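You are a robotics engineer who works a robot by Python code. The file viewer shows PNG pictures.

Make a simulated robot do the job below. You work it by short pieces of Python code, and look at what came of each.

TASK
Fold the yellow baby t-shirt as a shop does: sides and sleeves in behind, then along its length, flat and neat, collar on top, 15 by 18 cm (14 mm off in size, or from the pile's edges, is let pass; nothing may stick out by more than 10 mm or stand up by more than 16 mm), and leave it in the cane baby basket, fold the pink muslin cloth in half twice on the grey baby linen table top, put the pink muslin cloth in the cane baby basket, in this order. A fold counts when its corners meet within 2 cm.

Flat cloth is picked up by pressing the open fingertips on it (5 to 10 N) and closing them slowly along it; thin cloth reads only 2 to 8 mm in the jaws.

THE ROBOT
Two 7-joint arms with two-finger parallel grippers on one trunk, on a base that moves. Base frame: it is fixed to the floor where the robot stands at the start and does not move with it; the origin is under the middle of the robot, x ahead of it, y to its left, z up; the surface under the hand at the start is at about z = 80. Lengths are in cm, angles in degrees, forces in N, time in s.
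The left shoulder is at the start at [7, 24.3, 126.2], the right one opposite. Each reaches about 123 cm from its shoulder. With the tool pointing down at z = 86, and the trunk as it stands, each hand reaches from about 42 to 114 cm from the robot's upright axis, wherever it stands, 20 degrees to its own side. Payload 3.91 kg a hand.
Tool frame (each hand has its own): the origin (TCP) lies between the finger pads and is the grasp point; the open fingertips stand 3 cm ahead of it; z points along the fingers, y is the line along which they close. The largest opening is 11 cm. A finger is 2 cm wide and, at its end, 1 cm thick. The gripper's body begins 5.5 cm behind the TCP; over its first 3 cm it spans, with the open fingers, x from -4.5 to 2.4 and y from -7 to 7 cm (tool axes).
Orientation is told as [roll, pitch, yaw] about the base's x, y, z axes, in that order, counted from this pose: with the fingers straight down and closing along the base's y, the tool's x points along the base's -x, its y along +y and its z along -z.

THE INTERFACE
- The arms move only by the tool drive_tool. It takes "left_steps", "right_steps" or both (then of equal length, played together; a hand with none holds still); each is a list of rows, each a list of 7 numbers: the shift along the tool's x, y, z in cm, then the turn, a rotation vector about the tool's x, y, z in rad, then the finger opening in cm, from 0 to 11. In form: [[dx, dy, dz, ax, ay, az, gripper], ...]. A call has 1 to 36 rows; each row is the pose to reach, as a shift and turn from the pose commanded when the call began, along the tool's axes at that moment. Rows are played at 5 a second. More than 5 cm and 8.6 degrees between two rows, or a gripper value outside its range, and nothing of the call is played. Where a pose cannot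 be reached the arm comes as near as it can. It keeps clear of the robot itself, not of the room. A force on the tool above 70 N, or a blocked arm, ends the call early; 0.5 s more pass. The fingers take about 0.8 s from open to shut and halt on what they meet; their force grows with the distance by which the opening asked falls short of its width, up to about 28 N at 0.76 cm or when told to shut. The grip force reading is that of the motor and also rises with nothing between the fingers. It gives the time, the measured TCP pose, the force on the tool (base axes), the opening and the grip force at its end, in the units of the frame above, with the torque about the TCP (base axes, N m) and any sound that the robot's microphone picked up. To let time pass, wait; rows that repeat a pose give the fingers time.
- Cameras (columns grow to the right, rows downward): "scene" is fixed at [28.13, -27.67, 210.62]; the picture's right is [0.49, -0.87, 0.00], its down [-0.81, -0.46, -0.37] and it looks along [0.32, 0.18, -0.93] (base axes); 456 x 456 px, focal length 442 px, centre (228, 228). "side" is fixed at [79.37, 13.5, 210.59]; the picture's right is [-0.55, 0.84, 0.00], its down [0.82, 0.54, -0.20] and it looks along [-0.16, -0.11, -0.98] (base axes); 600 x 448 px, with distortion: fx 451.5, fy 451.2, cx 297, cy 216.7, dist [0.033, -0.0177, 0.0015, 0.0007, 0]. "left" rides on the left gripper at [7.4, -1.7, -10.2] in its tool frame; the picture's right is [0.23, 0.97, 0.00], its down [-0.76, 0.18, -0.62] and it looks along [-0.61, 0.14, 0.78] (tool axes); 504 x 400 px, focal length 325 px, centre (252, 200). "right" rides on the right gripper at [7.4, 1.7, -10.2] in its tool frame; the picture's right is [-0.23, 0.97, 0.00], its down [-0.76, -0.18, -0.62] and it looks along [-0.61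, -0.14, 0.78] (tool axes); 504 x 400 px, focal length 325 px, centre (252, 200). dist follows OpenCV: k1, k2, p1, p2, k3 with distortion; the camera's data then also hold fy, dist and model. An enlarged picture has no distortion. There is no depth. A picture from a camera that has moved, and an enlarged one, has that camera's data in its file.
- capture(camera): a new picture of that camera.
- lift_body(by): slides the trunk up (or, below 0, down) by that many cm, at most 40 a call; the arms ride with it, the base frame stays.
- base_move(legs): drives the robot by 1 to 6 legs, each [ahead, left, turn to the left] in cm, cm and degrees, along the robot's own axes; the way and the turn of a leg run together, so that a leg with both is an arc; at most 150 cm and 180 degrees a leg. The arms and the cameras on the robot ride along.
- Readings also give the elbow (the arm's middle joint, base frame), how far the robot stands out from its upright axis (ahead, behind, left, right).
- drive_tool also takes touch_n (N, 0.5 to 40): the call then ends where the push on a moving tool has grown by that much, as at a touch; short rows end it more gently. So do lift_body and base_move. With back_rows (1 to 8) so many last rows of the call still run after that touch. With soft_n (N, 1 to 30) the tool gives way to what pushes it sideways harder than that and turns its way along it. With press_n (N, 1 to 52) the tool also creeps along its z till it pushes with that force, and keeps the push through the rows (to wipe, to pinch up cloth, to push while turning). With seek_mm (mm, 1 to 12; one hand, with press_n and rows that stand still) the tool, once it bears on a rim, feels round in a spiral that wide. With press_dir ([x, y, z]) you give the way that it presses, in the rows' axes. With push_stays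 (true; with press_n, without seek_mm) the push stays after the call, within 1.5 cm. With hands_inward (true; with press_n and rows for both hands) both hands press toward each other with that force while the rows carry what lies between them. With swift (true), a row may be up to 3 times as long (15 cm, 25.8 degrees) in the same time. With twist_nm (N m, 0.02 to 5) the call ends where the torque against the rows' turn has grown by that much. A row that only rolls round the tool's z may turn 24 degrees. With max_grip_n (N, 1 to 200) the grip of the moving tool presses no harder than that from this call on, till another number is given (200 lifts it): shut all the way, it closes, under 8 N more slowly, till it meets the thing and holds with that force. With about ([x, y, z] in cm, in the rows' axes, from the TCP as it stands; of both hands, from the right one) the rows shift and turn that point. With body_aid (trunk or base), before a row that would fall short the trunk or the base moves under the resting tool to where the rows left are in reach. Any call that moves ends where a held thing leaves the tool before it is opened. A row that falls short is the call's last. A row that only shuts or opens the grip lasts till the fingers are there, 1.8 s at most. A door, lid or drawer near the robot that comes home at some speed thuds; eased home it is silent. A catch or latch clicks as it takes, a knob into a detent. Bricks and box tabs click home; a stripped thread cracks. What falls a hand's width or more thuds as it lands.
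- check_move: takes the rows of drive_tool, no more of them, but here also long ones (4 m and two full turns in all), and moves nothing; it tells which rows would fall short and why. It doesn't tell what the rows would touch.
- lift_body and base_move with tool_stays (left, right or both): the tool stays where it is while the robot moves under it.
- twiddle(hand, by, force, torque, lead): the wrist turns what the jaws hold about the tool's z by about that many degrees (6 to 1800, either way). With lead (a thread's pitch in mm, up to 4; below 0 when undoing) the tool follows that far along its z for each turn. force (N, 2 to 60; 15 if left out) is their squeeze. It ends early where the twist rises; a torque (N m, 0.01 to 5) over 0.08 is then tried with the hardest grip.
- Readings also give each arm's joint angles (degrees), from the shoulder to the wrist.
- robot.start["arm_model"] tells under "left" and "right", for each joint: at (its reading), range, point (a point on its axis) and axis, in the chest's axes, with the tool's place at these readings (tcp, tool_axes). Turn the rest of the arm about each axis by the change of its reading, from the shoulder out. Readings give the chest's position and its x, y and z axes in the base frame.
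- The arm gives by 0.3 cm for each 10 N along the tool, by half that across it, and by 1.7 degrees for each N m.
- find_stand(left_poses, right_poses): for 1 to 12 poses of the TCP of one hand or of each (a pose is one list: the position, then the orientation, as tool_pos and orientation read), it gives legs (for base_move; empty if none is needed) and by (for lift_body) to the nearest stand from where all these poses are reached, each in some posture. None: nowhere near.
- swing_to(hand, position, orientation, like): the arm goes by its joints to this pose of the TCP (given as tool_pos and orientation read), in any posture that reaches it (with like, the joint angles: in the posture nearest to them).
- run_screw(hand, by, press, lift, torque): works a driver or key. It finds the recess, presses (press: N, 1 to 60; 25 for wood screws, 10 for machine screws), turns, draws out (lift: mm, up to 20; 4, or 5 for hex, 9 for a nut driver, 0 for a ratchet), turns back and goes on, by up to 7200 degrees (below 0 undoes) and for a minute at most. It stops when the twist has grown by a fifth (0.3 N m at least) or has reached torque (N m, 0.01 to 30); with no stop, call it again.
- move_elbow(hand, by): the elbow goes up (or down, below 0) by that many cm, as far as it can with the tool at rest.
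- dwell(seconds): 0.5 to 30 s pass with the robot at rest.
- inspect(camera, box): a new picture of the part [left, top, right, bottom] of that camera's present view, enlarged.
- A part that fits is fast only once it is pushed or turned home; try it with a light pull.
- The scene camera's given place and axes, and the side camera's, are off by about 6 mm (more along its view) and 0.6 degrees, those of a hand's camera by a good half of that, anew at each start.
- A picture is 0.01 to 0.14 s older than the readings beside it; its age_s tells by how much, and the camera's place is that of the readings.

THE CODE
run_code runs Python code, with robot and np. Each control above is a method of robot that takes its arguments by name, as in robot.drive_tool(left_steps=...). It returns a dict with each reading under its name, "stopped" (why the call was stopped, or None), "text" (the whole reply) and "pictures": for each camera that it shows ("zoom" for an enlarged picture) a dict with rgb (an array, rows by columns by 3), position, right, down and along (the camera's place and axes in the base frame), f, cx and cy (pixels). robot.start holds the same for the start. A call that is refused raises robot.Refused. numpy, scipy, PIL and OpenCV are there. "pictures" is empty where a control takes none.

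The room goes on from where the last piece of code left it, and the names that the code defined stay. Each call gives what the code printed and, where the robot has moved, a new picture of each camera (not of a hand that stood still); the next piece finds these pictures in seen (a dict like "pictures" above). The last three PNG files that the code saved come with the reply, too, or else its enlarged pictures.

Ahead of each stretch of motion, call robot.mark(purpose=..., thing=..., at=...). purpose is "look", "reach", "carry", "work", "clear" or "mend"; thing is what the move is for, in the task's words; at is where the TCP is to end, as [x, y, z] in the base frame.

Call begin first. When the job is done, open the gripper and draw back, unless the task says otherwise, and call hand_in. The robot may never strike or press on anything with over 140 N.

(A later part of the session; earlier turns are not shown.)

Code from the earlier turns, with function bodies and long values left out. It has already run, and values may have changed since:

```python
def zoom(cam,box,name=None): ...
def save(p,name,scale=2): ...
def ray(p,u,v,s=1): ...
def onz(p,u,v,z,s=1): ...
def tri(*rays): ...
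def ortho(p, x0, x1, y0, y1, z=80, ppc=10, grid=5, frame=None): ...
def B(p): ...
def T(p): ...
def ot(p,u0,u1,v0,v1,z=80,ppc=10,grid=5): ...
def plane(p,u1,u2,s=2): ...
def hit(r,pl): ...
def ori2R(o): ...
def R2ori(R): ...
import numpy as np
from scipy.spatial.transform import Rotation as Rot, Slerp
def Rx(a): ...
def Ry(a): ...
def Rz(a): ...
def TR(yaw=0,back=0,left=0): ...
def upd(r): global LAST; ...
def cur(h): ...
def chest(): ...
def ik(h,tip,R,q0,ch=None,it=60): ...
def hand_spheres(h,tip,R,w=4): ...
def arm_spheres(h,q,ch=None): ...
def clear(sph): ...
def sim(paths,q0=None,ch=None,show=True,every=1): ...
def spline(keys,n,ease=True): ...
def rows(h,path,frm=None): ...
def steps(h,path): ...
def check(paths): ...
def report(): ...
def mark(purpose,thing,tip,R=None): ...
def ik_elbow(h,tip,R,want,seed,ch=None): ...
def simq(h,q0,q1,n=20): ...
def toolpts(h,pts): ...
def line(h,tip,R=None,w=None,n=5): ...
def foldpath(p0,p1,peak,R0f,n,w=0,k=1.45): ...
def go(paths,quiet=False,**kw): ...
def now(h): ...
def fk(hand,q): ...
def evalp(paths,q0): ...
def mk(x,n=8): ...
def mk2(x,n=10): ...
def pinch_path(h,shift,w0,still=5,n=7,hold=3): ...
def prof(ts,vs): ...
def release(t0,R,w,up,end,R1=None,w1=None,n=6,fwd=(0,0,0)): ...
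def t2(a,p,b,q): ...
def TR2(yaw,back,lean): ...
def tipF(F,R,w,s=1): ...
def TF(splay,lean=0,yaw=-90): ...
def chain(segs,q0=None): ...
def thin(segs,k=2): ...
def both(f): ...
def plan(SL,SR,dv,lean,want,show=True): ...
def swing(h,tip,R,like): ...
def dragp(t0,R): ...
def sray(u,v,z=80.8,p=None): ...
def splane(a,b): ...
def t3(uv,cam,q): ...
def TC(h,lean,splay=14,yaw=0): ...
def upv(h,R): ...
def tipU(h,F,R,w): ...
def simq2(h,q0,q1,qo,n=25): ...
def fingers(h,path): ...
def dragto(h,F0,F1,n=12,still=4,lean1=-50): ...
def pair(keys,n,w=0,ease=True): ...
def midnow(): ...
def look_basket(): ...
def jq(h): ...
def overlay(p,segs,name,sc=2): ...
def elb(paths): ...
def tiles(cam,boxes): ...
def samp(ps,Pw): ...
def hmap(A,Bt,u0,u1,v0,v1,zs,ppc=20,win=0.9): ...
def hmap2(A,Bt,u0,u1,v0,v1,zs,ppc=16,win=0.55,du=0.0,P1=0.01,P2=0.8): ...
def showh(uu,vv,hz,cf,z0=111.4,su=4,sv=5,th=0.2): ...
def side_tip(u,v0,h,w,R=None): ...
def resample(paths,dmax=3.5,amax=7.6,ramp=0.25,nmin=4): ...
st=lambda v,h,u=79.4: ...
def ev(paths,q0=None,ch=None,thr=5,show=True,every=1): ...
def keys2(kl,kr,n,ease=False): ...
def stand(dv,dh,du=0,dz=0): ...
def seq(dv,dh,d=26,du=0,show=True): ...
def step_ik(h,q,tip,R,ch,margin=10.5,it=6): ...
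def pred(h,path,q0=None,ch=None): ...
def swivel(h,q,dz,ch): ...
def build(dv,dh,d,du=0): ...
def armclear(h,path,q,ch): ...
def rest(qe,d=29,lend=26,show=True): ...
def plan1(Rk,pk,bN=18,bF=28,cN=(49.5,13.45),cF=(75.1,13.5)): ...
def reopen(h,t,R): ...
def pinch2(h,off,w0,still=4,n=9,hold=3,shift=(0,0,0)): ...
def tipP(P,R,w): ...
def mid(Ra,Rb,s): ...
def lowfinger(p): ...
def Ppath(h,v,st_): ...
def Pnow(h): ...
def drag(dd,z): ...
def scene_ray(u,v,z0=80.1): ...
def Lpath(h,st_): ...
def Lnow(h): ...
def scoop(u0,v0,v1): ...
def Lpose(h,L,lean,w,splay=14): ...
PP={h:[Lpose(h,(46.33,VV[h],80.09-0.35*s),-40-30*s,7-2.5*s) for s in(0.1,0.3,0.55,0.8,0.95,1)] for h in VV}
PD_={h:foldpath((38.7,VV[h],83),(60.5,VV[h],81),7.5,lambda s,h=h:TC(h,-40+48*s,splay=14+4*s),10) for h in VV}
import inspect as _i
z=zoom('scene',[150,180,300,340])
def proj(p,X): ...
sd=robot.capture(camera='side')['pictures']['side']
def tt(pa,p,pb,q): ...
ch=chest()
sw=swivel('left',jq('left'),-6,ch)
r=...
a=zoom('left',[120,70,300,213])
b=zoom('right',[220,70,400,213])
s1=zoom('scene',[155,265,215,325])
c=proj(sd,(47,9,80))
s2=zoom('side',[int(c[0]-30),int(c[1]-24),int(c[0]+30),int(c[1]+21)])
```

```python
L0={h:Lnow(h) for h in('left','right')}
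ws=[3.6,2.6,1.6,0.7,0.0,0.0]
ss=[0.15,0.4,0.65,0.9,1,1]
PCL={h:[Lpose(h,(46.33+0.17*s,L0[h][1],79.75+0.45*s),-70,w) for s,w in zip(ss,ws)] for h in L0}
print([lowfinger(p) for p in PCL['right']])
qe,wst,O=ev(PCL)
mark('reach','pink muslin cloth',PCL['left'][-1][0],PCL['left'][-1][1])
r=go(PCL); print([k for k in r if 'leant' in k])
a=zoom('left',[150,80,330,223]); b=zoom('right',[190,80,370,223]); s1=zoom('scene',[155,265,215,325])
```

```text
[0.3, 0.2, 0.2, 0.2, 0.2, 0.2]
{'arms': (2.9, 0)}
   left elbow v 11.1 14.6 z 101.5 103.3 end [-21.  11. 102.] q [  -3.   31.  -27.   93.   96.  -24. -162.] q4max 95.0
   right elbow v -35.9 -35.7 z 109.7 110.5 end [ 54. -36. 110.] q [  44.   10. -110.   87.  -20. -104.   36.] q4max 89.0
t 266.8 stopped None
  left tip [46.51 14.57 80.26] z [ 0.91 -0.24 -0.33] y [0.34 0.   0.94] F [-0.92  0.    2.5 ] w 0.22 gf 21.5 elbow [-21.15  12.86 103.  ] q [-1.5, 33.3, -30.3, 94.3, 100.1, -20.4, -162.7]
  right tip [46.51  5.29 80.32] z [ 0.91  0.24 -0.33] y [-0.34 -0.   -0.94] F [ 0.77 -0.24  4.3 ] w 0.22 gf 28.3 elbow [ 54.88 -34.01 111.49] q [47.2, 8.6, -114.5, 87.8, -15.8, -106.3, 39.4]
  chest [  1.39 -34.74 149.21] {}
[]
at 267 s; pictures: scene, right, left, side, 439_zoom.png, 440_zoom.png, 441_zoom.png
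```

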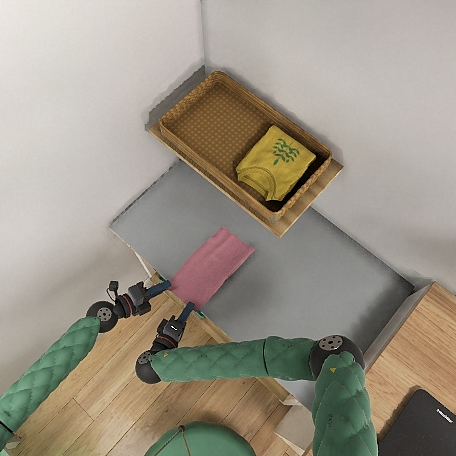

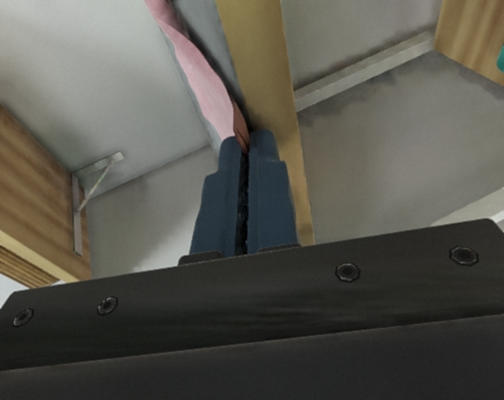

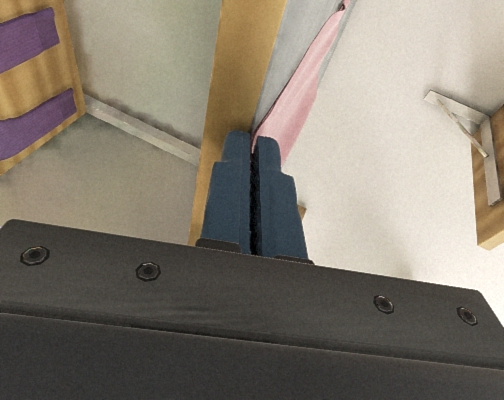

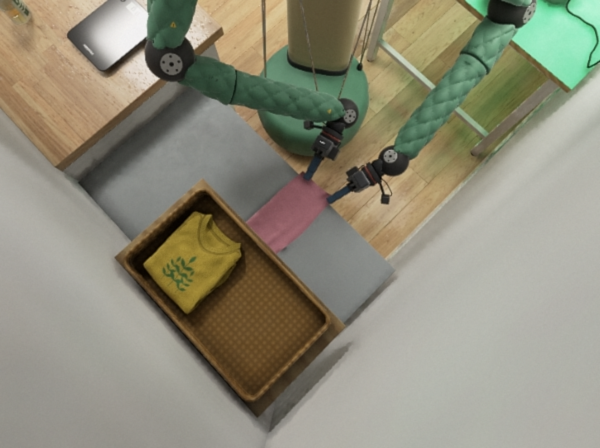

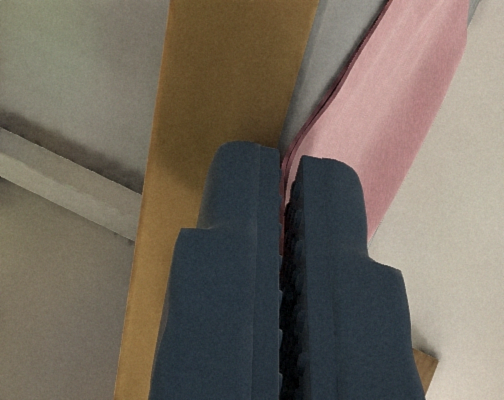

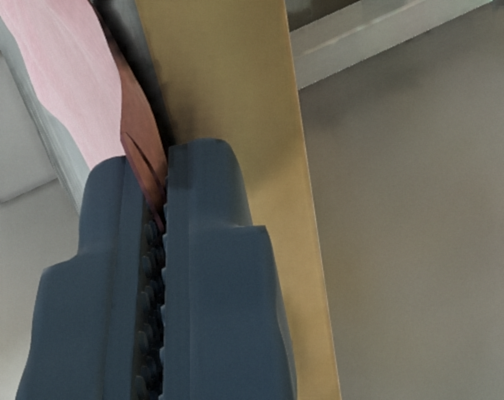

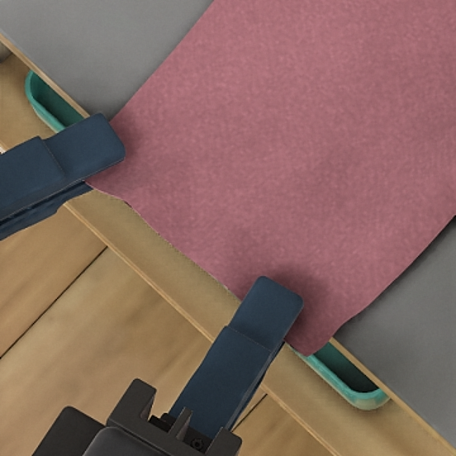

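```python
VV={h:float(now(h)[0][1]) for h in('left','right')}; print(VV)
D={}
for h in VV:
    t0,R0=now(h)
    D[h]=[]
    for s in np.linspace(0,1,31)[1:]:
        zf=np.sin(np.pi/2*min(1,s*1.3))
        D[h].append((np.array([t0[0]+(38.7-t0[0])*s,VV[h],t0[2]+(83-t0[2])*zf]),TC(h,-70+30*s),0))
PC3=resample(D,dmax=2.0,amax=6)
print(len(PC3['left']))
qe,wst,O=ev(PC3)
for o in O['left']: print(o[0].round())
```

```text
{'left': 14.7, 'right': 5.23}
28
{'l arm table': (1.0, 18), 'l arm wallL': (1.9, 18), 'l hand table': (-2.3, 19), 'l hand wallL': (1.6, 18), 'l IKERR': (-35.4, 27), 'r arm table': (1.2, 18), 'r hand table': (-2.3, 19), 'arms': (3.7, 0)}
   left elbow v -1.1 15.8 z 96.4 103.5 end [ -2.  16. 102.] q [  18.   23.  -24.   67.   97. -115. -172.] q4max 93.0
   right elbow v -41.2 -30.9 z 111.3 125.0 end [ 67. -41. 123.] q [  62.   22. -133.   98.  -71.  -46.    8.] q4max 98.0
[  -3.   35.  -30.   93.  101.  -21. -164.]
[  -3.   33.  -27.   91.  105.  -26. -172.]
[  -9.   29.  -19.   89.  101.  -35. -172.]
[  -8.   27.  -17.   88.  104.  -40. -172.]
[  -7.   23.  -14.   85.  104.  -48. -172.]
[  -6.   20.  -11.   83.  104.  -56. -172.]
[ -10.   18.   -8.   82.  102.  -61. -172.]
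[  -9.   18.   -8.   80.  103.  -65. -172.]
[  -4.   16.   -7.   77.  104.  -72. -172.]
[  -5.   14.   -5.   74.  102.  -78. -172.]
[  -5.   14.   -5.   73.  102.  -82. -172.]
[  -4.   14.   -5.   71.  102.  -87. -172.]
[  -3.   14.   -5.   69.  101.  -92. -172.]
[   8.   12.   -3.   65.   96. -100. -172.]
[  13.   10.   -1.   62.   90. -105. -172.]
[  15.   11.   -5.   61.   91. -106. -172.]
[  17.   13.   -8.   59.   91. -107. -172.]
[  19.   14.  -12.   58.   92. -108. -172.]
[  20.   15.  -16.   57.   92. -109. -172.]
[  22.   16.  -20.   57.   92. -110. -172.]
[  23.   17.  -23.   57.   92. -110. -172.]
[  22.   18.  -23.   60.   93. -110. -172.]
[  21.   19.  -23.   62.   94. -111. -172.]
[  20.   20.  -23.   64.   94. -112. -172.]
[  20.   21.  -23.   65.   95. -113. -172.]
[  19.   22.  -24.   66.   96. -114. -172.]
[  19.   23.  -24.   66.   97. -115. -172.]
[  18.   23.  -24.   67.   97. -115. -172.]
at 267 s; pictures: none, as the robot has not moved
```

```python
import types,dis
def gl(f):
    out=set()
    def walk(co):
        for ins in dis.get_instructions(co):
            if ins.opname=='LOAD_GLOBAL': out.add(ins.argval)
        for k in co.co_consts:
            if isinstance(k,types.CodeType): walk(k)
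    walk(f.__code__); return out
used={}
for n,f in list(globals().items()):
    if isinstance(f,types.FunctionType) and f.__globals__ is globals():
        for g in gl(f):
            if g in globals() and not isinstance(globals()[g],(types.FunctionType,types.ModuleType,type)): used.setdefault(g,[]).append(n)
for k,v in used.items(): print(k,v)
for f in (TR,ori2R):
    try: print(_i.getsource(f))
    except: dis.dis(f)
```

```text
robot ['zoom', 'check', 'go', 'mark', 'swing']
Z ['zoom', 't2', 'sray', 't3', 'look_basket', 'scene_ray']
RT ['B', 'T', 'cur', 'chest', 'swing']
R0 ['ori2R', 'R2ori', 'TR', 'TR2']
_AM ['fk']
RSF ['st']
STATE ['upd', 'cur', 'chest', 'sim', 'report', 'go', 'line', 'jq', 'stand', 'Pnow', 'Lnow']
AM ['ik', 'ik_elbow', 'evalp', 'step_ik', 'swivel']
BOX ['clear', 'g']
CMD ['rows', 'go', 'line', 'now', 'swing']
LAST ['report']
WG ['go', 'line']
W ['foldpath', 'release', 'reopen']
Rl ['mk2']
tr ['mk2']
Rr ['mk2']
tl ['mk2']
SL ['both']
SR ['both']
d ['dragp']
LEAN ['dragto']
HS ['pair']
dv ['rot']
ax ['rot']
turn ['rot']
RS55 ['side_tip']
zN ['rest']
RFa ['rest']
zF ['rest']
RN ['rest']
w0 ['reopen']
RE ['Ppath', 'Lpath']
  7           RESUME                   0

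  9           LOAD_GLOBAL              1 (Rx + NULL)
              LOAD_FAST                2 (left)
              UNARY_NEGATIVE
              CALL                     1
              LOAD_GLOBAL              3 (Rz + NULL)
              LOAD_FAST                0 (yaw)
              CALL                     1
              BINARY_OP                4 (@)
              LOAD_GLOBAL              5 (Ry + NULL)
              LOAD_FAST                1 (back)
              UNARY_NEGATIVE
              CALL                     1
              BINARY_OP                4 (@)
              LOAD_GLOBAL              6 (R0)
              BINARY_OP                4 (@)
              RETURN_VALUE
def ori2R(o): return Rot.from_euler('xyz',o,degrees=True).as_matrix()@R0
at 267 s; pictures: none, as the robot has not moved
```

```python
R0=np.diag([-1.,1.,-1.])
for h in VV: print(np.degrees(Rot.from_matrix(cur(h)[1]@now(h)[1].T).magnitude()), np.degrees(Rot.from_matrix(TC(h,-70)@now(h)[1].T).magnitude()), cur(h)[0], now(h)[0])
def mkpull():
    D_={}
    for h in VV:
        t_,_=now(h); D_[h]=[]
        for s in np.linspace(0,1,31)[1:]:
            zf=np.sin(np.pi/2*min(1,s*1.3))
            D_[h].append((np.array([t_[0]+(38.7-t_[0])*s,VV[h],t_[2]+(83-t_[2])*zf]),TC(h,-70+30*s),0))
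    return resample(D_,dmax=2.0,amax=6)
PC3=mkpull(); print(len(PC3['left']))
qe,wst,O=ev(PC3)
for o in O['left']: print(o[0].round())
for p in PD_['left']: print(p[0].round(1),p[1][:,2].round(2))
q2,_,_=ev(PD_,q0=qe)
```

```text
0.27419817504354566 0.0 [46.51 14.57 80.26] [46.5 14.7 80.2]
0.3775603842046075 0.0 [46.51  5.29 80.32] [46.5   5.23 80.2 ]
9
{'arms': (2.9, 0)}
   left elbow v 14.8 17.5 z 103.6 106.4 end [-25.  17. 106.] q [  -2.   40.  -29.  108.   53.  -47. -104.] q4max 108.0
   right elbow v -38.3 -34.5 z 110.4 111.2 end [ 55. -38. 110.] q [  44.   14. -102.  101.    2.  -96.   37.] q4max 101.0
[  -0.   35.  -33.   95.   97.  -19. -157.]
[   0.   37.  -34.   97.   87.  -19. -145.]
[  -1.   38.  -33.   99.   75.  -23. -133.]
[  -2.   38.  -31.  102.   67.  -28. -124.]
[  -2.   38.  -29.  104.   62.  -33. -118.]
[  -3.   39.  -29.  106.   58.  -37. -112.]
[  -2.   39.  -29.  107.   55.  -42. -108.]
[  -2.   40.  -29.  108.   53.  -46. -105.]
[  -2.   40.  -29.  108.   53.  -47. -104.]
[39.4 14.8 84.3] [ 0.58 -0.25 -0.77]
[40.8 14.8 85.8] [ 0.53 -0.25 -0.81]
[42.9 14.8 87.3] [ 0.45 -0.26 -0.85]
[45.7 14.8 88.7] [ 0.36 -0.27 -0.89]
[49.6 14.8 89.5] [ 0.26 -0.28 -0.92]
[53.5 14.8 87.9] [ 0.16 -0.28 -0.94]
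[56.3 14.8 86.1] [ 0.07 -0.29 -0.95]
[58.4 14.8 84.2] [-0.02 -0.3  -0.95]
[59.8 14.8 82.5] [-0.08 -0.3  -0.95]
[60.5 14.8 81. ] [-0.13 -0.31 -0.94]
{'l arm shelf': (4.8, 9), 'l hand shelf': (4.5, 9), 'r arm shelf': (3.7, 9), 'r hand shelf': (4.5, 9), 'arms': (3.2, 0)}
   left elbow v 17.3 21.3 z 105.7 108.1 end [ 14.  17. 108.] q [ 36.  15. -45.  66.  52. -95. -91.] q4max 109.0
   right elbow v -49.8 -39.2 z 111.0 117.2 end [ 63. -50. 116.] q [ 47.  28. -80.  86.  61. -58.   1.] q4max 108.0
at 267 s; pictures: none, as the robot has not moved
```

```python
mark('work','pink muslin cloth',PC3['left'][-1][0],PC3['left'][-1][1])
r=go(PC3); print([k for k in r if 'leant' in k])
z=zoom('scene',[140,200,280,340]); save(ot(z,34,70,-8,28,ppc=25,z=80.1,grid=2),'pk',1)
a=zoom('left',[150,20,400,218]); b=zoom('right',[110,20,360,218])
```

```text
t 269.1 stopped None
  left tip [38.69 14.65 83.  ] z [ 0.62 -0.24 -0.74] y [0.77 0.   0.64] F [ 0.02 -0.1   0.1 ] w 0.22 gf 22.1 elbow [-24.36  21.37 109.9 ] q [1.6, 45.5, -36.0, 109.3, 52.6, -41.9, -98.1]
  right tip [38.63  5.28 83.02] z [ 0.62  0.24 -0.74] y [-0.77  0.   -0.64] F [-0.08 -0.12  0.  ] w 0.22 gf 27.9 elbow [ 55.81 -38.21 110.6 ] q [44.6, 13.2, -102.8, 102.1, 2.0, -96.8, 38.6]
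  chest [  1.4  -34.66 149.17] {}
[]
Traceback (most recent call last):
  File "code166", line 3, in <module>
    z=zoom('scene',[140,200,280,340]); save(ot(z,34,70,-8,28,ppc=25,z=80.1,grid=2),'pk',1)
                                       ~~~~^^^^^^^^^^^^^^^^^^^^^^^^^^^^^^^^^^^^^^^^^^^^^^^
  File "code2", line 8, in save
    im=Image.fromarray(p['rgb'] if isinstance(p,dict) else p); im=im.resize((im.width*scale,im.height*scale),Image.LANCZOS); im.save(name)
                                                                                                                             ~~~~~~~^^^^^^
ValueError: unknown file extension:
at 269 s; pictures: scene, right, left, side, 444_zoom.png
```

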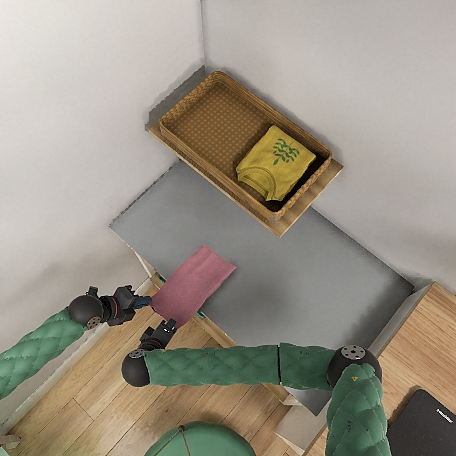

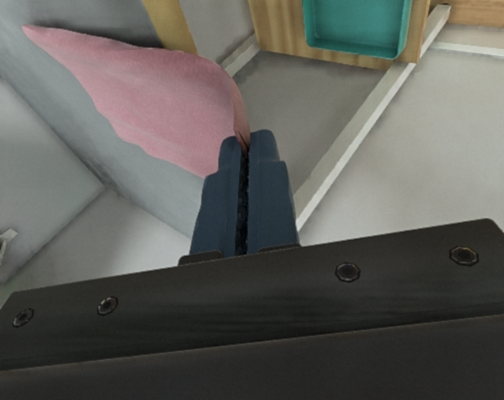

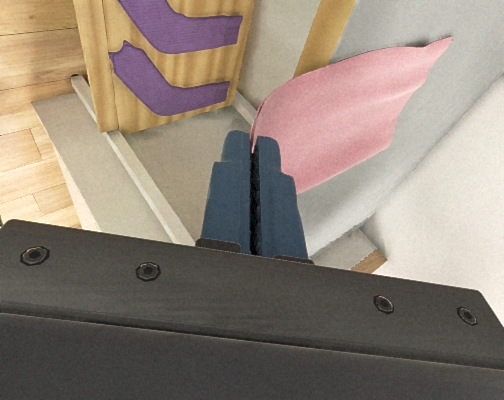

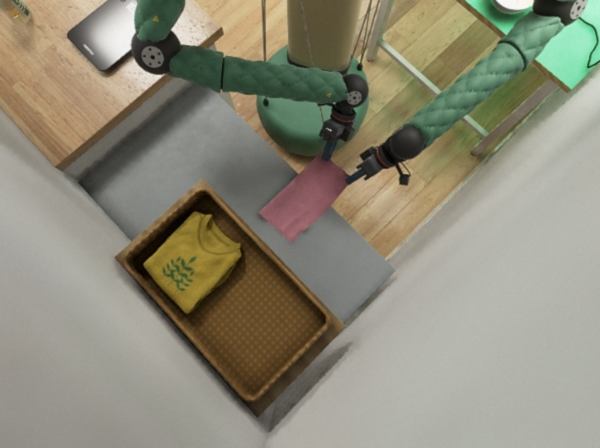

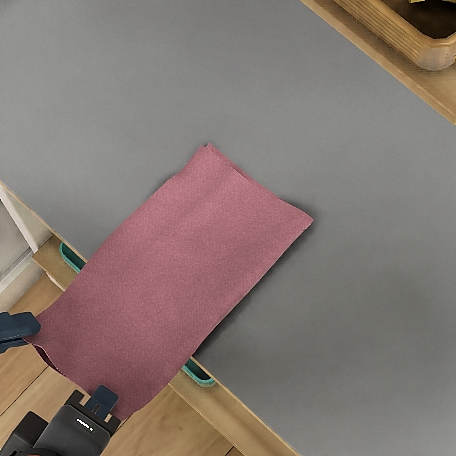

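```python
save(ot(z,34,70,-8,28,ppc=25,z=80.1,grid=2),'pk.png',1)
s1=zoom('scene',[195,235,245,285]); save(s1,'s1.png')
s2=zoom('side',[250,195,318,246]); save(s2,'s2.png')
```

```text
at 269 s; pictures: pk.png, s1.png, s2.png
```

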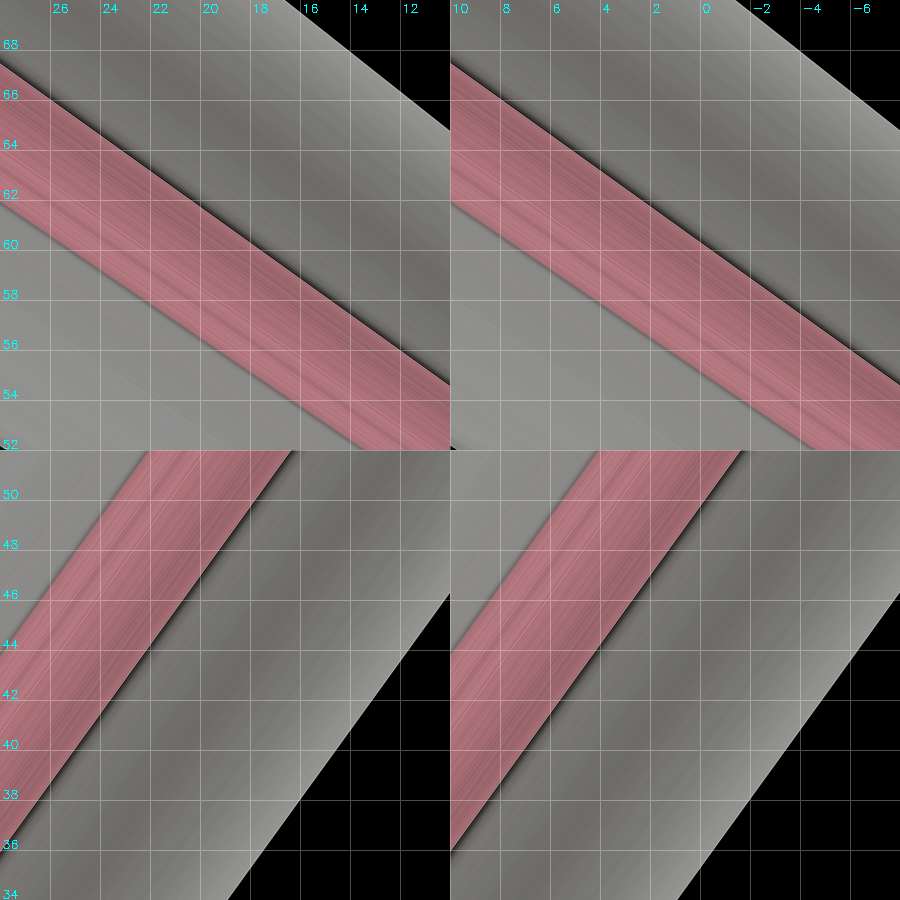

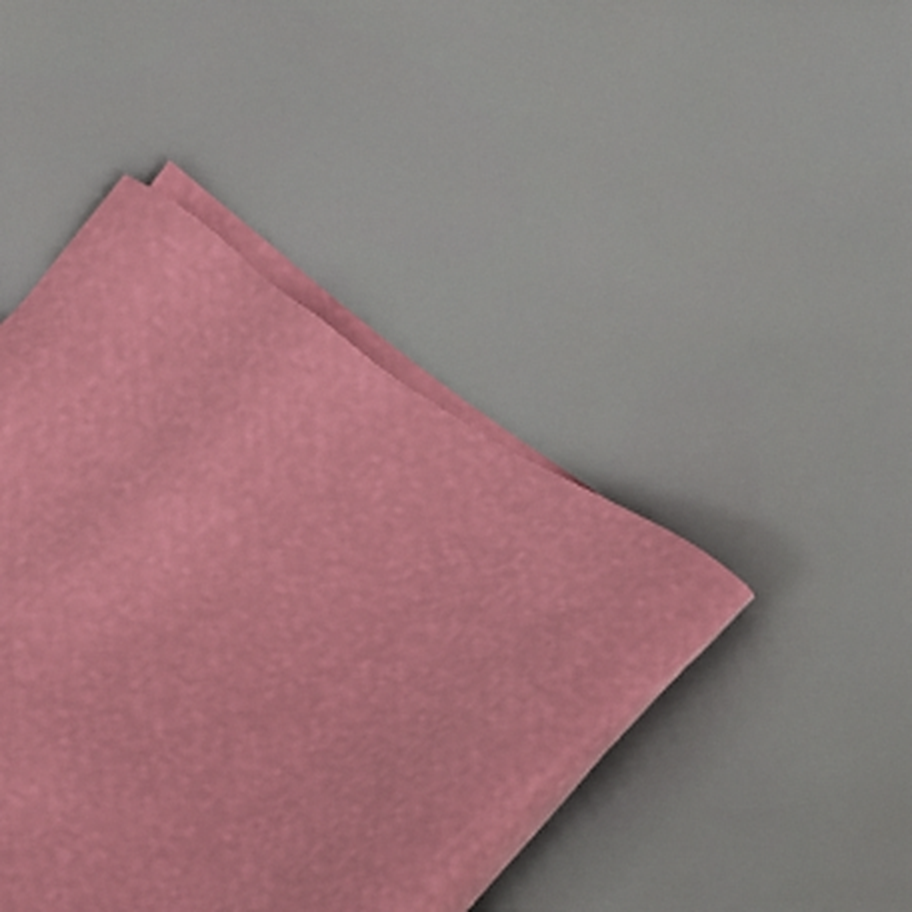

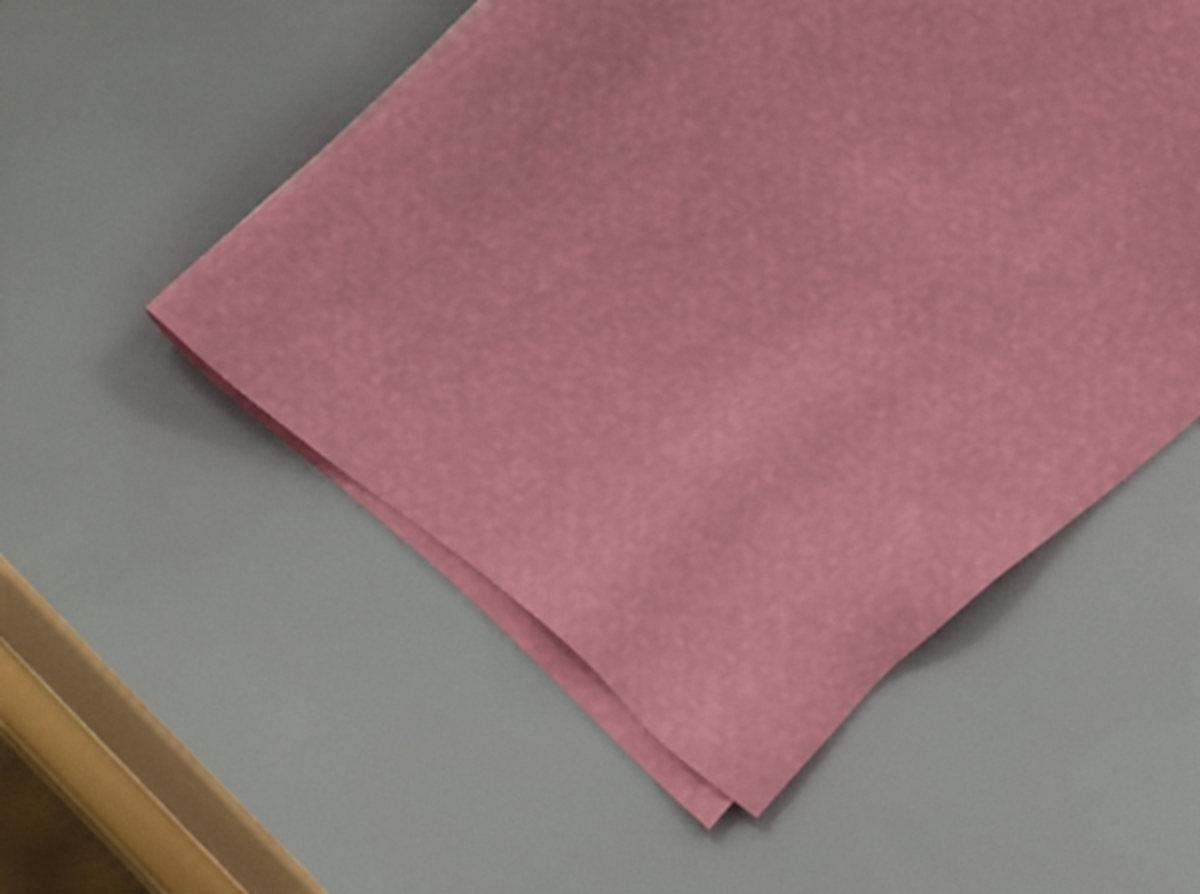

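```python
for n,f in list(globals().items()):
    if isinstance(f,types.FunctionType) and f.__globals__ is globals():
        g=gl(f)
        if {'proj','tt','mkpull','gl'}&g: print(n,{'proj','tt','mkpull','gl'}&g)
print(gl(ot)); print(gl(ortho) if 'ortho' in globals() else None)
def pj(p,X):
    d_=B(np.array(X,float))-np.array(p['position']); zz=d_@np.array(p['along'])
    return np.array([p['cx']+p['f']*(d_@np.array(p['right']))/zz,p['cy']+p['f']*(d_@np.array(p['down']))/zz])
def proj(p,X):
    d_=np.array(X,float)-np.array(p['position']); zz=d_@np.array(p['along'])
    return np.stack([p['cx']+p['f']*(d_@np.array(p['right']))/zz,p['cy']+p['f']*(d_@np.array(p['down']))/zz],-1)
try: save(ot(z,34,70,-8,28,ppc=25,z=80.1,grid=2),'pk.png',1)
except Exception as e: print(e)
print('lower',tt(s1,(170/2,161/2),s2,(710/2,829/2)),T(onz(s1,170/2,161/2,80.1)),T(onz(s2,710/2,829/2,80.1)))
print('top',tt(s1,(125/2,175/2),s2,(757/2,817/2)),T(onz(s1,125/2,175/2,80.3)),T(onz(s2,757/2,817/2,80.3)))
print('right',tt(s1,(754/2,597/2),s2,(146/2,309/2)),T(onz(s1,754/2,597/2,80.8)),T(onz(s2,146/2,309/2,80.8)))
```

```text
ortho {'proj'}
overlay {'proj'}
{'B', 'ortho'}
{'cv2', 'proj', 'np', 'int'}
lower (array([63.16, 15.58, 79.51]), array([0.05, 0.05])) [63.07 15.38 80.1 ] [63.17 15.68 80.1 ]
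top (array([62.46, 15.98, 79.52]), array([0.05, 0.05])) [62.33 15.73 80.3 ] [62.49 16.1  80.3 ]
right (array([63.85,  2.72, 80.28]), array([0.01, 0.01])) [63.74  2.62 80.8 ] [63.89  2.83 80.8 ]
at 269 s; pictures: pk.png
```

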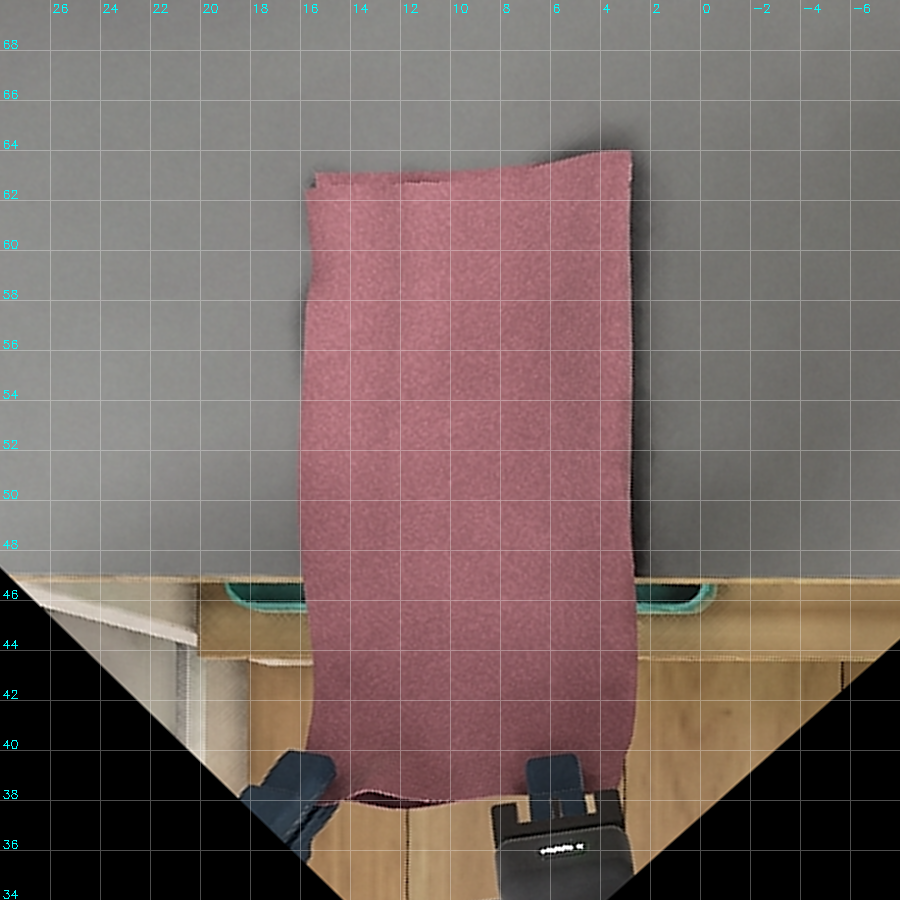

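```python
from scipy.interpolate import PchipInterpolator,CubicSpline
def mkarc():
    K=np.array([(38.7,83),(38.85,85.2),(41,87.7),(45,89.3),(49.5,89.4),(53.5,87.7),(56.8,85.1),(58.9,82.5)])
    s=np.r_[0,np.cumsum(np.linalg.norm(np.diff(K,axis=0),axis=1))]; s/=s[-1]
    cs=CubicSpline(s,K,bc_type='natural'); out={}
    for h in('left','right'):
        t_,_=now(h); out[h]=[]
        for x in np.linspace(0,1,41)[1:]:
            uu,zz=cs(x); e=x*x*(3-2*x)
            du=(-0.75 if h=='left' else 0.75)*e; v1=14.95 if h=='left' else 5.4
            out[h].append((np.array([uu+du,t_[1]+(v1-t_[1])*e,zz]),TC(h,-40+50*x,splay=14+4*x),0))
    return resample(out,dmax=3.0,amax=7)
PA=mkarc(); print(len(PA['left']))
qe,wst,O=ev(PA,thr=6)
for p,o in zip(PA['right'],O['right']): print(p[0].round(1),o[0].round(),o[1].round())
```

```text
15
{'l arm shelf': (5.1, 14), 'l hand shelf': (4.8, 14), 'r arm shelf': (3.0, 14), 'r arm rimF': (5.1, 14), 'r arm rimR': (5.1, 14), 'r hand shelf': (3.6, 14), 'r hand rimF': (5.3, 14), 'r hand rimR': (5.3, 14), 'arms': (3.0, 0)}
   left elbow v 20.6 25.1 z 108.5 109.9 end [ 12.  21. 110.] q [ 38.  20. -51.  71.  58. -95. -87.] q4max 111.0
   right elbow v -49.8 -38.2 z 111.1 117.6 end [ 63. -50. 117.] q [ 47.  29. -80.  87.  63. -58.   1.] q4max 109.0
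[38.7  5.2 83.8] [  45.   14. -102.  103.    4.  -96.   38.] [ 56. -38. 111.]
[39.   5.2 85.4] [  45.   15. -100.  105.    6.  -95.   37.] [ 57. -39. 112.]
[40.2  5.2 87. ] [ 46.  17. -98. 107.  10. -93.  36.] [ 58. -40. 113.]
[41.8  5.3 88.1] [ 47.  19. -95. 108.  14. -90.  35.] [ 60. -42. 114.]
[43.7  5.3 88.9] [ 48.  21. -93. 109.  18. -87.  33.] [ 61. -43. 114.]
[45.7  5.3 89.4] [ 48.  23. -91. 108.  23. -83.  31.] [ 62. -44. 115.]
[47.7  5.3 89.6] [ 49.  25. -89. 108.  27. -80.  29.] [ 63. -46. 116.]
[49.7  5.3 89.4] [ 49.  26. -87. 106.  32. -76.  26.] [ 63. -47. 117.]
[51.7  5.3 88.9] [ 49.  28. -86. 104.  36. -72.  23.] [ 64. -48. 117.]
[53.5  5.4 88. ] [ 49.  28. -85. 102.  41. -69.  20.] [ 64. -49. 117.]
[55.3  5.4 87. ] [ 49.  29. -83.  99.  46. -66.  16.] [ 64. -49. 118.]
[56.9  5.4 85.7] [ 49.  29. -82.  95.  51. -63.  12.] [ 64. -50. 117.]
[58.3  5.4 84.3] [ 48.  29. -81.  92.  57. -60.   7.] [ 64. -50. 117.]
[59.2  5.4 83.1] [ 48.  29. -80.  89.  61. -59.   3.] [ 63. -50. 117.]
[59.6  5.4 82.5] [ 47.  29. -80.  87.  63. -58.   1.] [ 63. -50. 117.]
at 269 s; pictures: none, as the robot has not moved
```

```python
def mkarc():
    K=np.array([(38.7,83),(38.85,85.2),(41,87.7),(45,89.3),(49.5,89.4),(53.5,87.7),(56.8,85.1),(58.9,82.5)])
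    s=np.r_[0,np.cumsum(np.linalg.norm(np.diff(K,axis=0),axis=1))]; s/=s[-1]
    cs=CubicSpline(s,K,bc_type='natural'); out={}
    for h in('left','right'):
        t_,_=now(h); out[h]=[]
        for x in np.linspace(0,1,41)[1:]:
            uu,zz=cs(x); e=x*x*(3-2*x)
            du=(-0.75 if h=='left' else 0.75)*e; v1=14.95 if h=='left' else 5.4
            out[h].append((np.array([uu+du,t_[1]+(v1-t_[1])*e,zz]),TC(h,-40+(50 if h=='left' else 47)*x,splay=14+4*x),0))
    return resample(out,dmax=3.2,amax=7.4)
PA=mkarc(); qe,wst,O=ev(PA)
mark('work','pink muslin cloth',PA['left'][-1][0],PA['left'][-1][1])
r=go(PA); print([k for k in r if 'leant' in k])
z=zoom('scene',[160,220,260,320]); save(ot(z,42,68,-4,22,ppc=30,z=80.2,grid=2),'pk.png',1)
a=zoom('left',[100,0,400,238]); b=zoom('right',[100,0,400,238]); save(a,'a.png',1); save(b,'b.png',1)
```

```text
{'l hand shelf': (4.8, 13), 'r arm shelf': (3.7, 13), 'r hand shelf': (4.3, 13), 'arms': (3.0, 0)}
   left elbow v 20.6 25.1 z 108.5 109.9 end [ 12.  21. 110.] q [ 38.  20. -51.  71.  58. -95. -87.] q4max 111.0
   right elbow v -49.7 -38.2 z 111.1 117.6 end [ 63. -50. 117.] q [ 48.  29. -81.  88.  59. -58.   4.] q4max 109.0
t 273.0 stopped None
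  left tip [58.17 14.9  82.39] z [-0.17 -0.31 -0.94] y [ 0.98  0.   -0.18] F [ 2.13  0.57 -0.9 ] w 0.22 gf 21.3 elbow [ 11.29  20.81 109.7 ] q [37.5, 20.8, -51.2, 73.0, 59.1, -95.0, -85.9]
  right tip [59.64  5.5  82.45] z [-0.11  0.31 -0.94] y [-0.99  0.    0.12] F [-0.2  -0.04  0.3 ] w 0.22 gf 27.7 elbow [ 63.57 -50.22 116.6 ] q [47.7, 29.1, -81.2, 90.1, 57.5, -59.0, 5.7]
  chest [  2.07 -34.77 149.13] {}
[]
at 273 s; pictures: scene, right, left, side, pk.png, a.png, b.png
```

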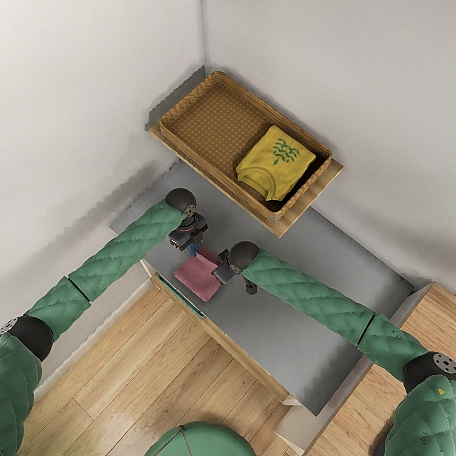

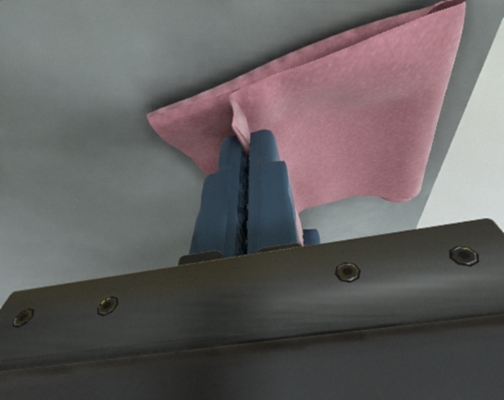

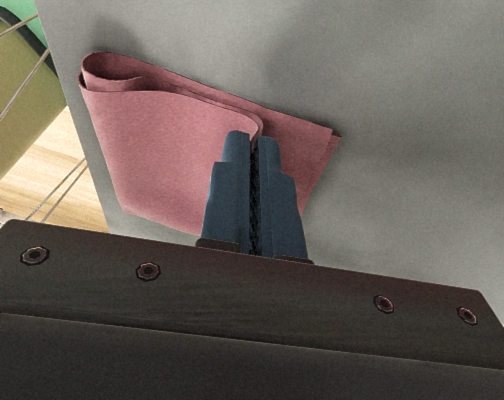

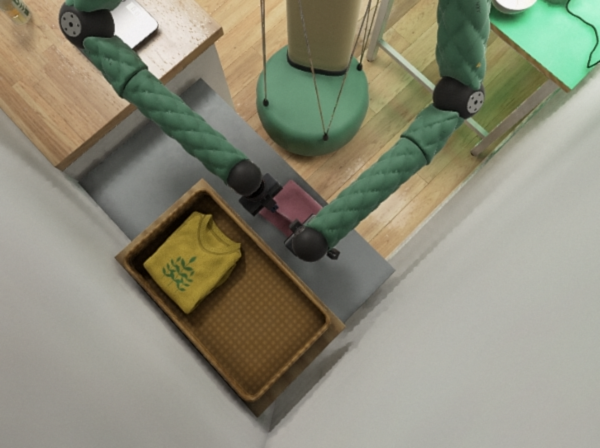

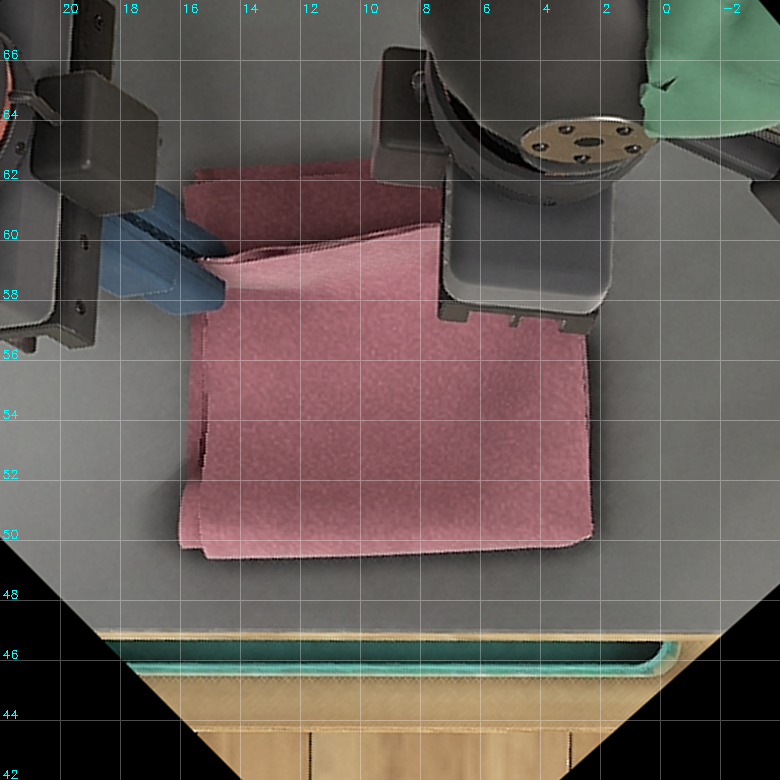

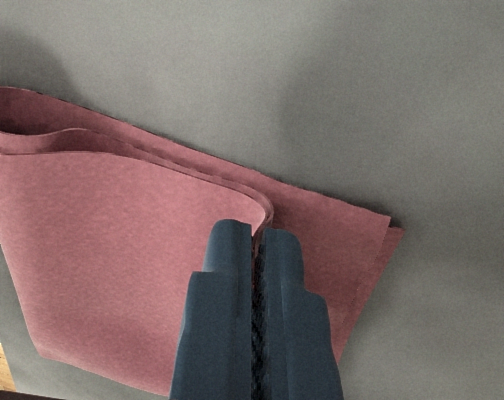

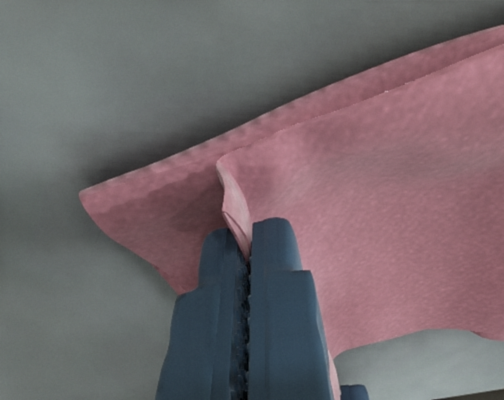

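```python
def onv(p,x,y,v):
    o,d_=ray(p,x,y); o=T(o); d_=T(d_); return o+d_*(v-o[1])/d_[1]
pl=seen['left']; pr=seen['right']
print('far L',T(onz(pl,341,136,80.05)),T(onz(pl,332,129,80.2)))
print('far R',[T(onz(pr,147,115,zz)).round(2) for zz in(80.3,80.7,81.1)])
print('right bight',[T(onz(pr,465,5,zz)).round(2) for zz in(80.5,81,81.5)])
print('right held corner',[onv(pr,230,96,vv).round(2) for vv in(2.4,2.8)],[onv(pr,233,126,vv).round(2) for vv in(2.4,2.8)])
pts=[(80,83),(86,90),(105,92),(140,90),(170,95),(200,104),(230,114),(250,120),(257,128),(254,137)]
X=np.array([onv(pl,x,y,15.3) for x,y in pts]); print(X.round(2))
a2=zoom('left',[60,30,280,160]); b2=zoom('right',[130,60,290,187]); 
```

```text
far L [62.04 15.54 80.05] [61.43 15.88 80.2 ]
far R [array([63.8 ,  3.43, 80.3 ]), array([63.65,  3.14, 80.7 ]), array([63.5 ,  2.85, 81.1 ])]
right bight [array([49.61,  2.86, 80.5 ]), array([50.  ,  2.52, 81.  ]), array([50.38,  2.17, 81.5 ])]
right held corner [array([59.78,  2.4 , 82.15]), array([59.82,  2.8 , 81.62])] [array([59.92,  2.4 , 83.83]), array([59.97,  2.8 , 83.39])]
[[49.88 15.3  82.21]
 [50.32 15.3  82.5 ]
 [51.05 15.3  82.23]
 [52.29 15.3  81.38]
 [53.61 15.3  81.04]
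 [55.06 15.3  80.94]
 [56.56 15.3  80.91]
 [57.55 15.3  80.85]
 [57.99 15.3  81.21]
 [58.   15.3  81.84]]
at 273 s; pictures: 453_zoom.png, 454_zoom.png
```

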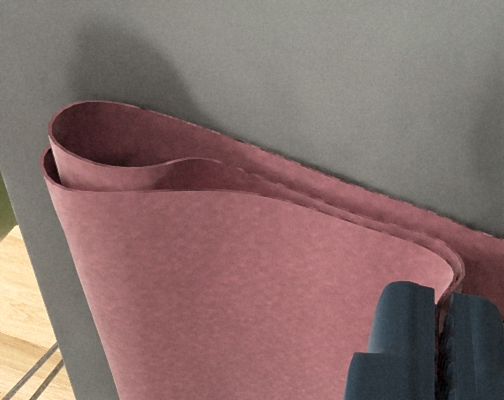

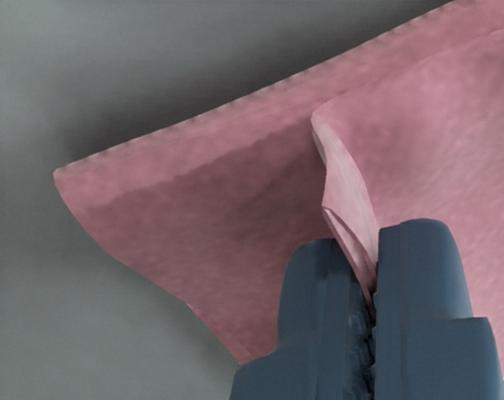

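```python
PLn={'left':line('left',(59.55,15.2,81.9),TC('left',12,splay=18),0,n=4),'right':line('right',(61.75,5.75,82.0),TC('right',4,splay=18),0,n=4)}
qe,wst,O=ev(PLn)
if min(v[0] for v in wst.values())>2:
    mark('work','pink muslin cloth',PLn['left'][-1][0],PLn['left'][-1][1])
    r=go(PLn); print([k for k in r if 'leant' in k])
    z=zoom('scene',[160,220,260,320]); save(ot(z,42,68,-4,22,ppc=30,z=80.2,grid=2),'pk.png',1)
    a=zoom('left',[170,80,350,223]); b=zoom('right',[150,60,330,203]); save(a,'a.png',1); save(b,'b.png',1)
```

```text
{'l arm shelf': (4.0, 3), 'l hand shelf': (3.6, 3), 'r arm shelf': (3.1, 3), 'r hand shelf': (3.8, 3)}
   left elbow v 20.2 20.8 z 109.7 110.2 end [ 14.  20. 110.] q [ 40.  18. -52.  67.  59. -96. -87.] q4max 71.0
   right elbow v -49.6 -49.2 z 116.5 116.7 end [ 64. -49. 117.] q [ 48.  29. -82.  87.  56. -58.   4.] q4max 89.0
t 274.2 stopped None
  left tip [59.61 15.14 81.85] z [-0.2  -0.31 -0.93] y [ 0.98  0.   -0.21] F [ 2.42  0.63 -0.9 ] w 0.22 gf 21.8 elbow [ 13.6   20.09 110.4 ] q [39.3, 18.7, -52.0, 68.6, 58.9, -95.8, -86.7]
  right tip [61.74  5.84 81.96] z [-0.07  0.31 -0.95] y [-1.    0.    0.07] F [-0.57  0.28  0.  ] w 0.22 gf 28.0 elbow [ 63.85 -49.65 117.2 ] q [48.6, 28.8, -82.1, 88.2, 56.2, -58.3, 5.1]
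  chest [  2.11 -34.76 149.22] {}
[]
at 274 s; pictures: scene, right, left, side, pk.png, a.png, b.png
```

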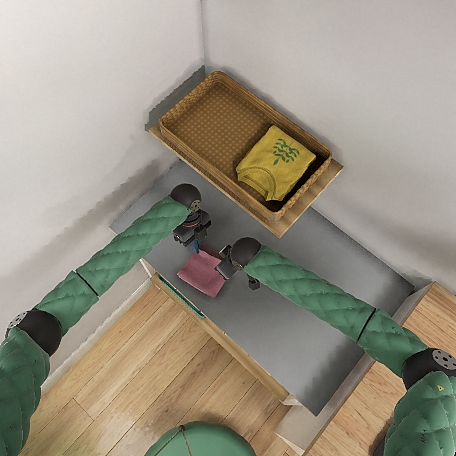

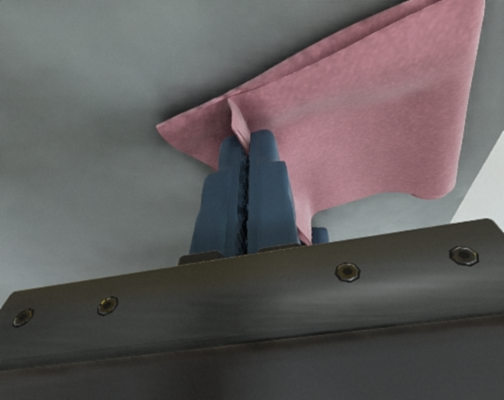

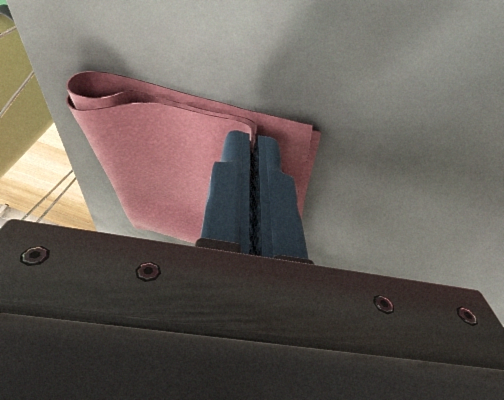

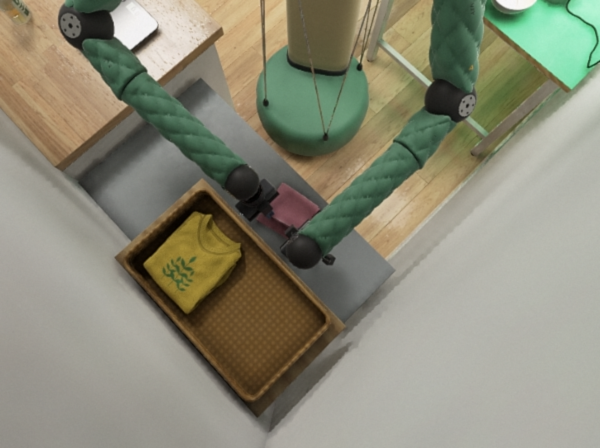

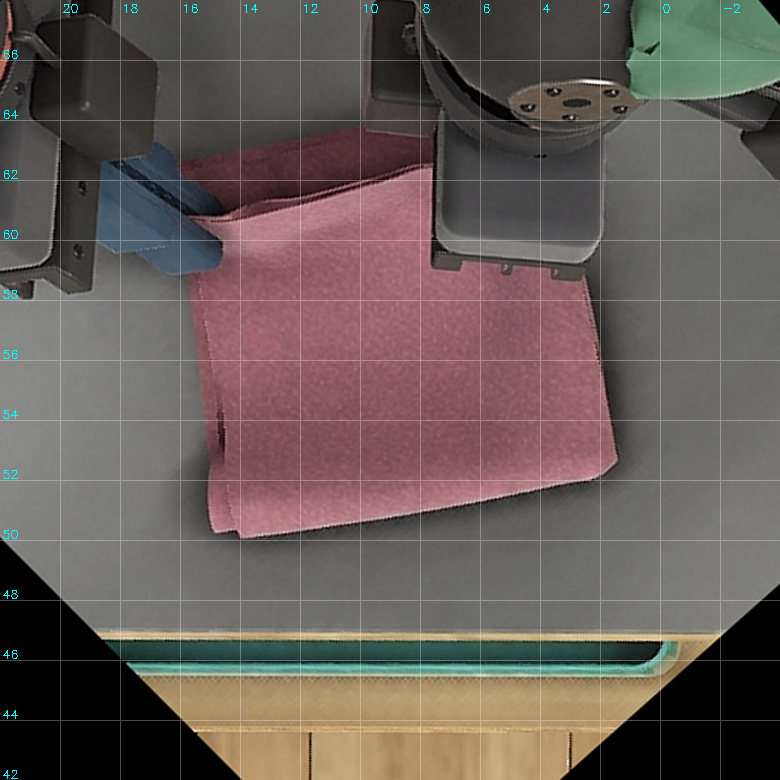

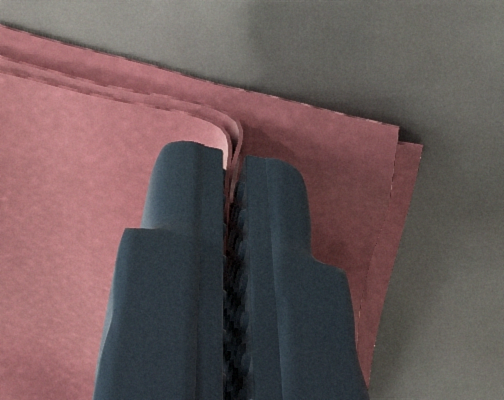

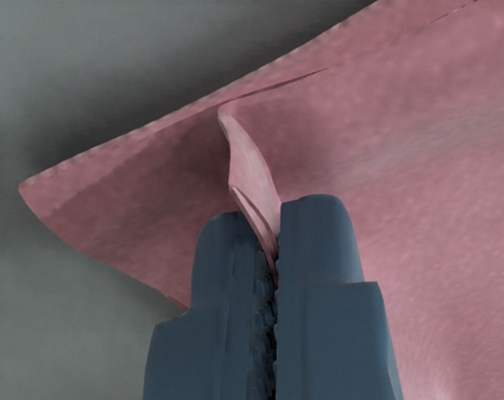

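```python
pl=seen['left']; pr=seen['right']
print('far L',T(onz(a,423,143,80.05)),T(onz(a,398,125,80.2)))
print('far R',[T(onz(b,19,188,zz)).round(2) for zz in(80.3,80.7,81.1)])
print('right held',[onv(b,222,108,vv).round(2) for vv in(2.7,3.1,3.5)],[onv(b,230,185,vv).round(2) for vv in(2.7,3.1,3.5)])
b2=zoom('right',[330,0,504,138]); s1=zoom('scene',[195,262,235,302]); s2=zoom('side',[255,175,325,228])
```

```text
far L [62.27 16.17 80.05] [61.73 16.46 80.2 ]
far R [array([65.79,  4.33, 80.3 ]), array([65.63,  4.01, 80.7 ]), array([65.46,  3.69, 81.1 ])]
right held [array([61.95,  2.7 , 81.86]), array([62.  ,  3.1 , 81.34]), array([62.06,  3.5 , 80.82])] [array([62. ,  2.7, 83.4]), array([62.06,  3.1 , 82.96]), array([62.13,  3.5 , 82.51])]
at 274 s; pictures: 460_zoom.png, 461_zoom.png, 462_zoom.png
```

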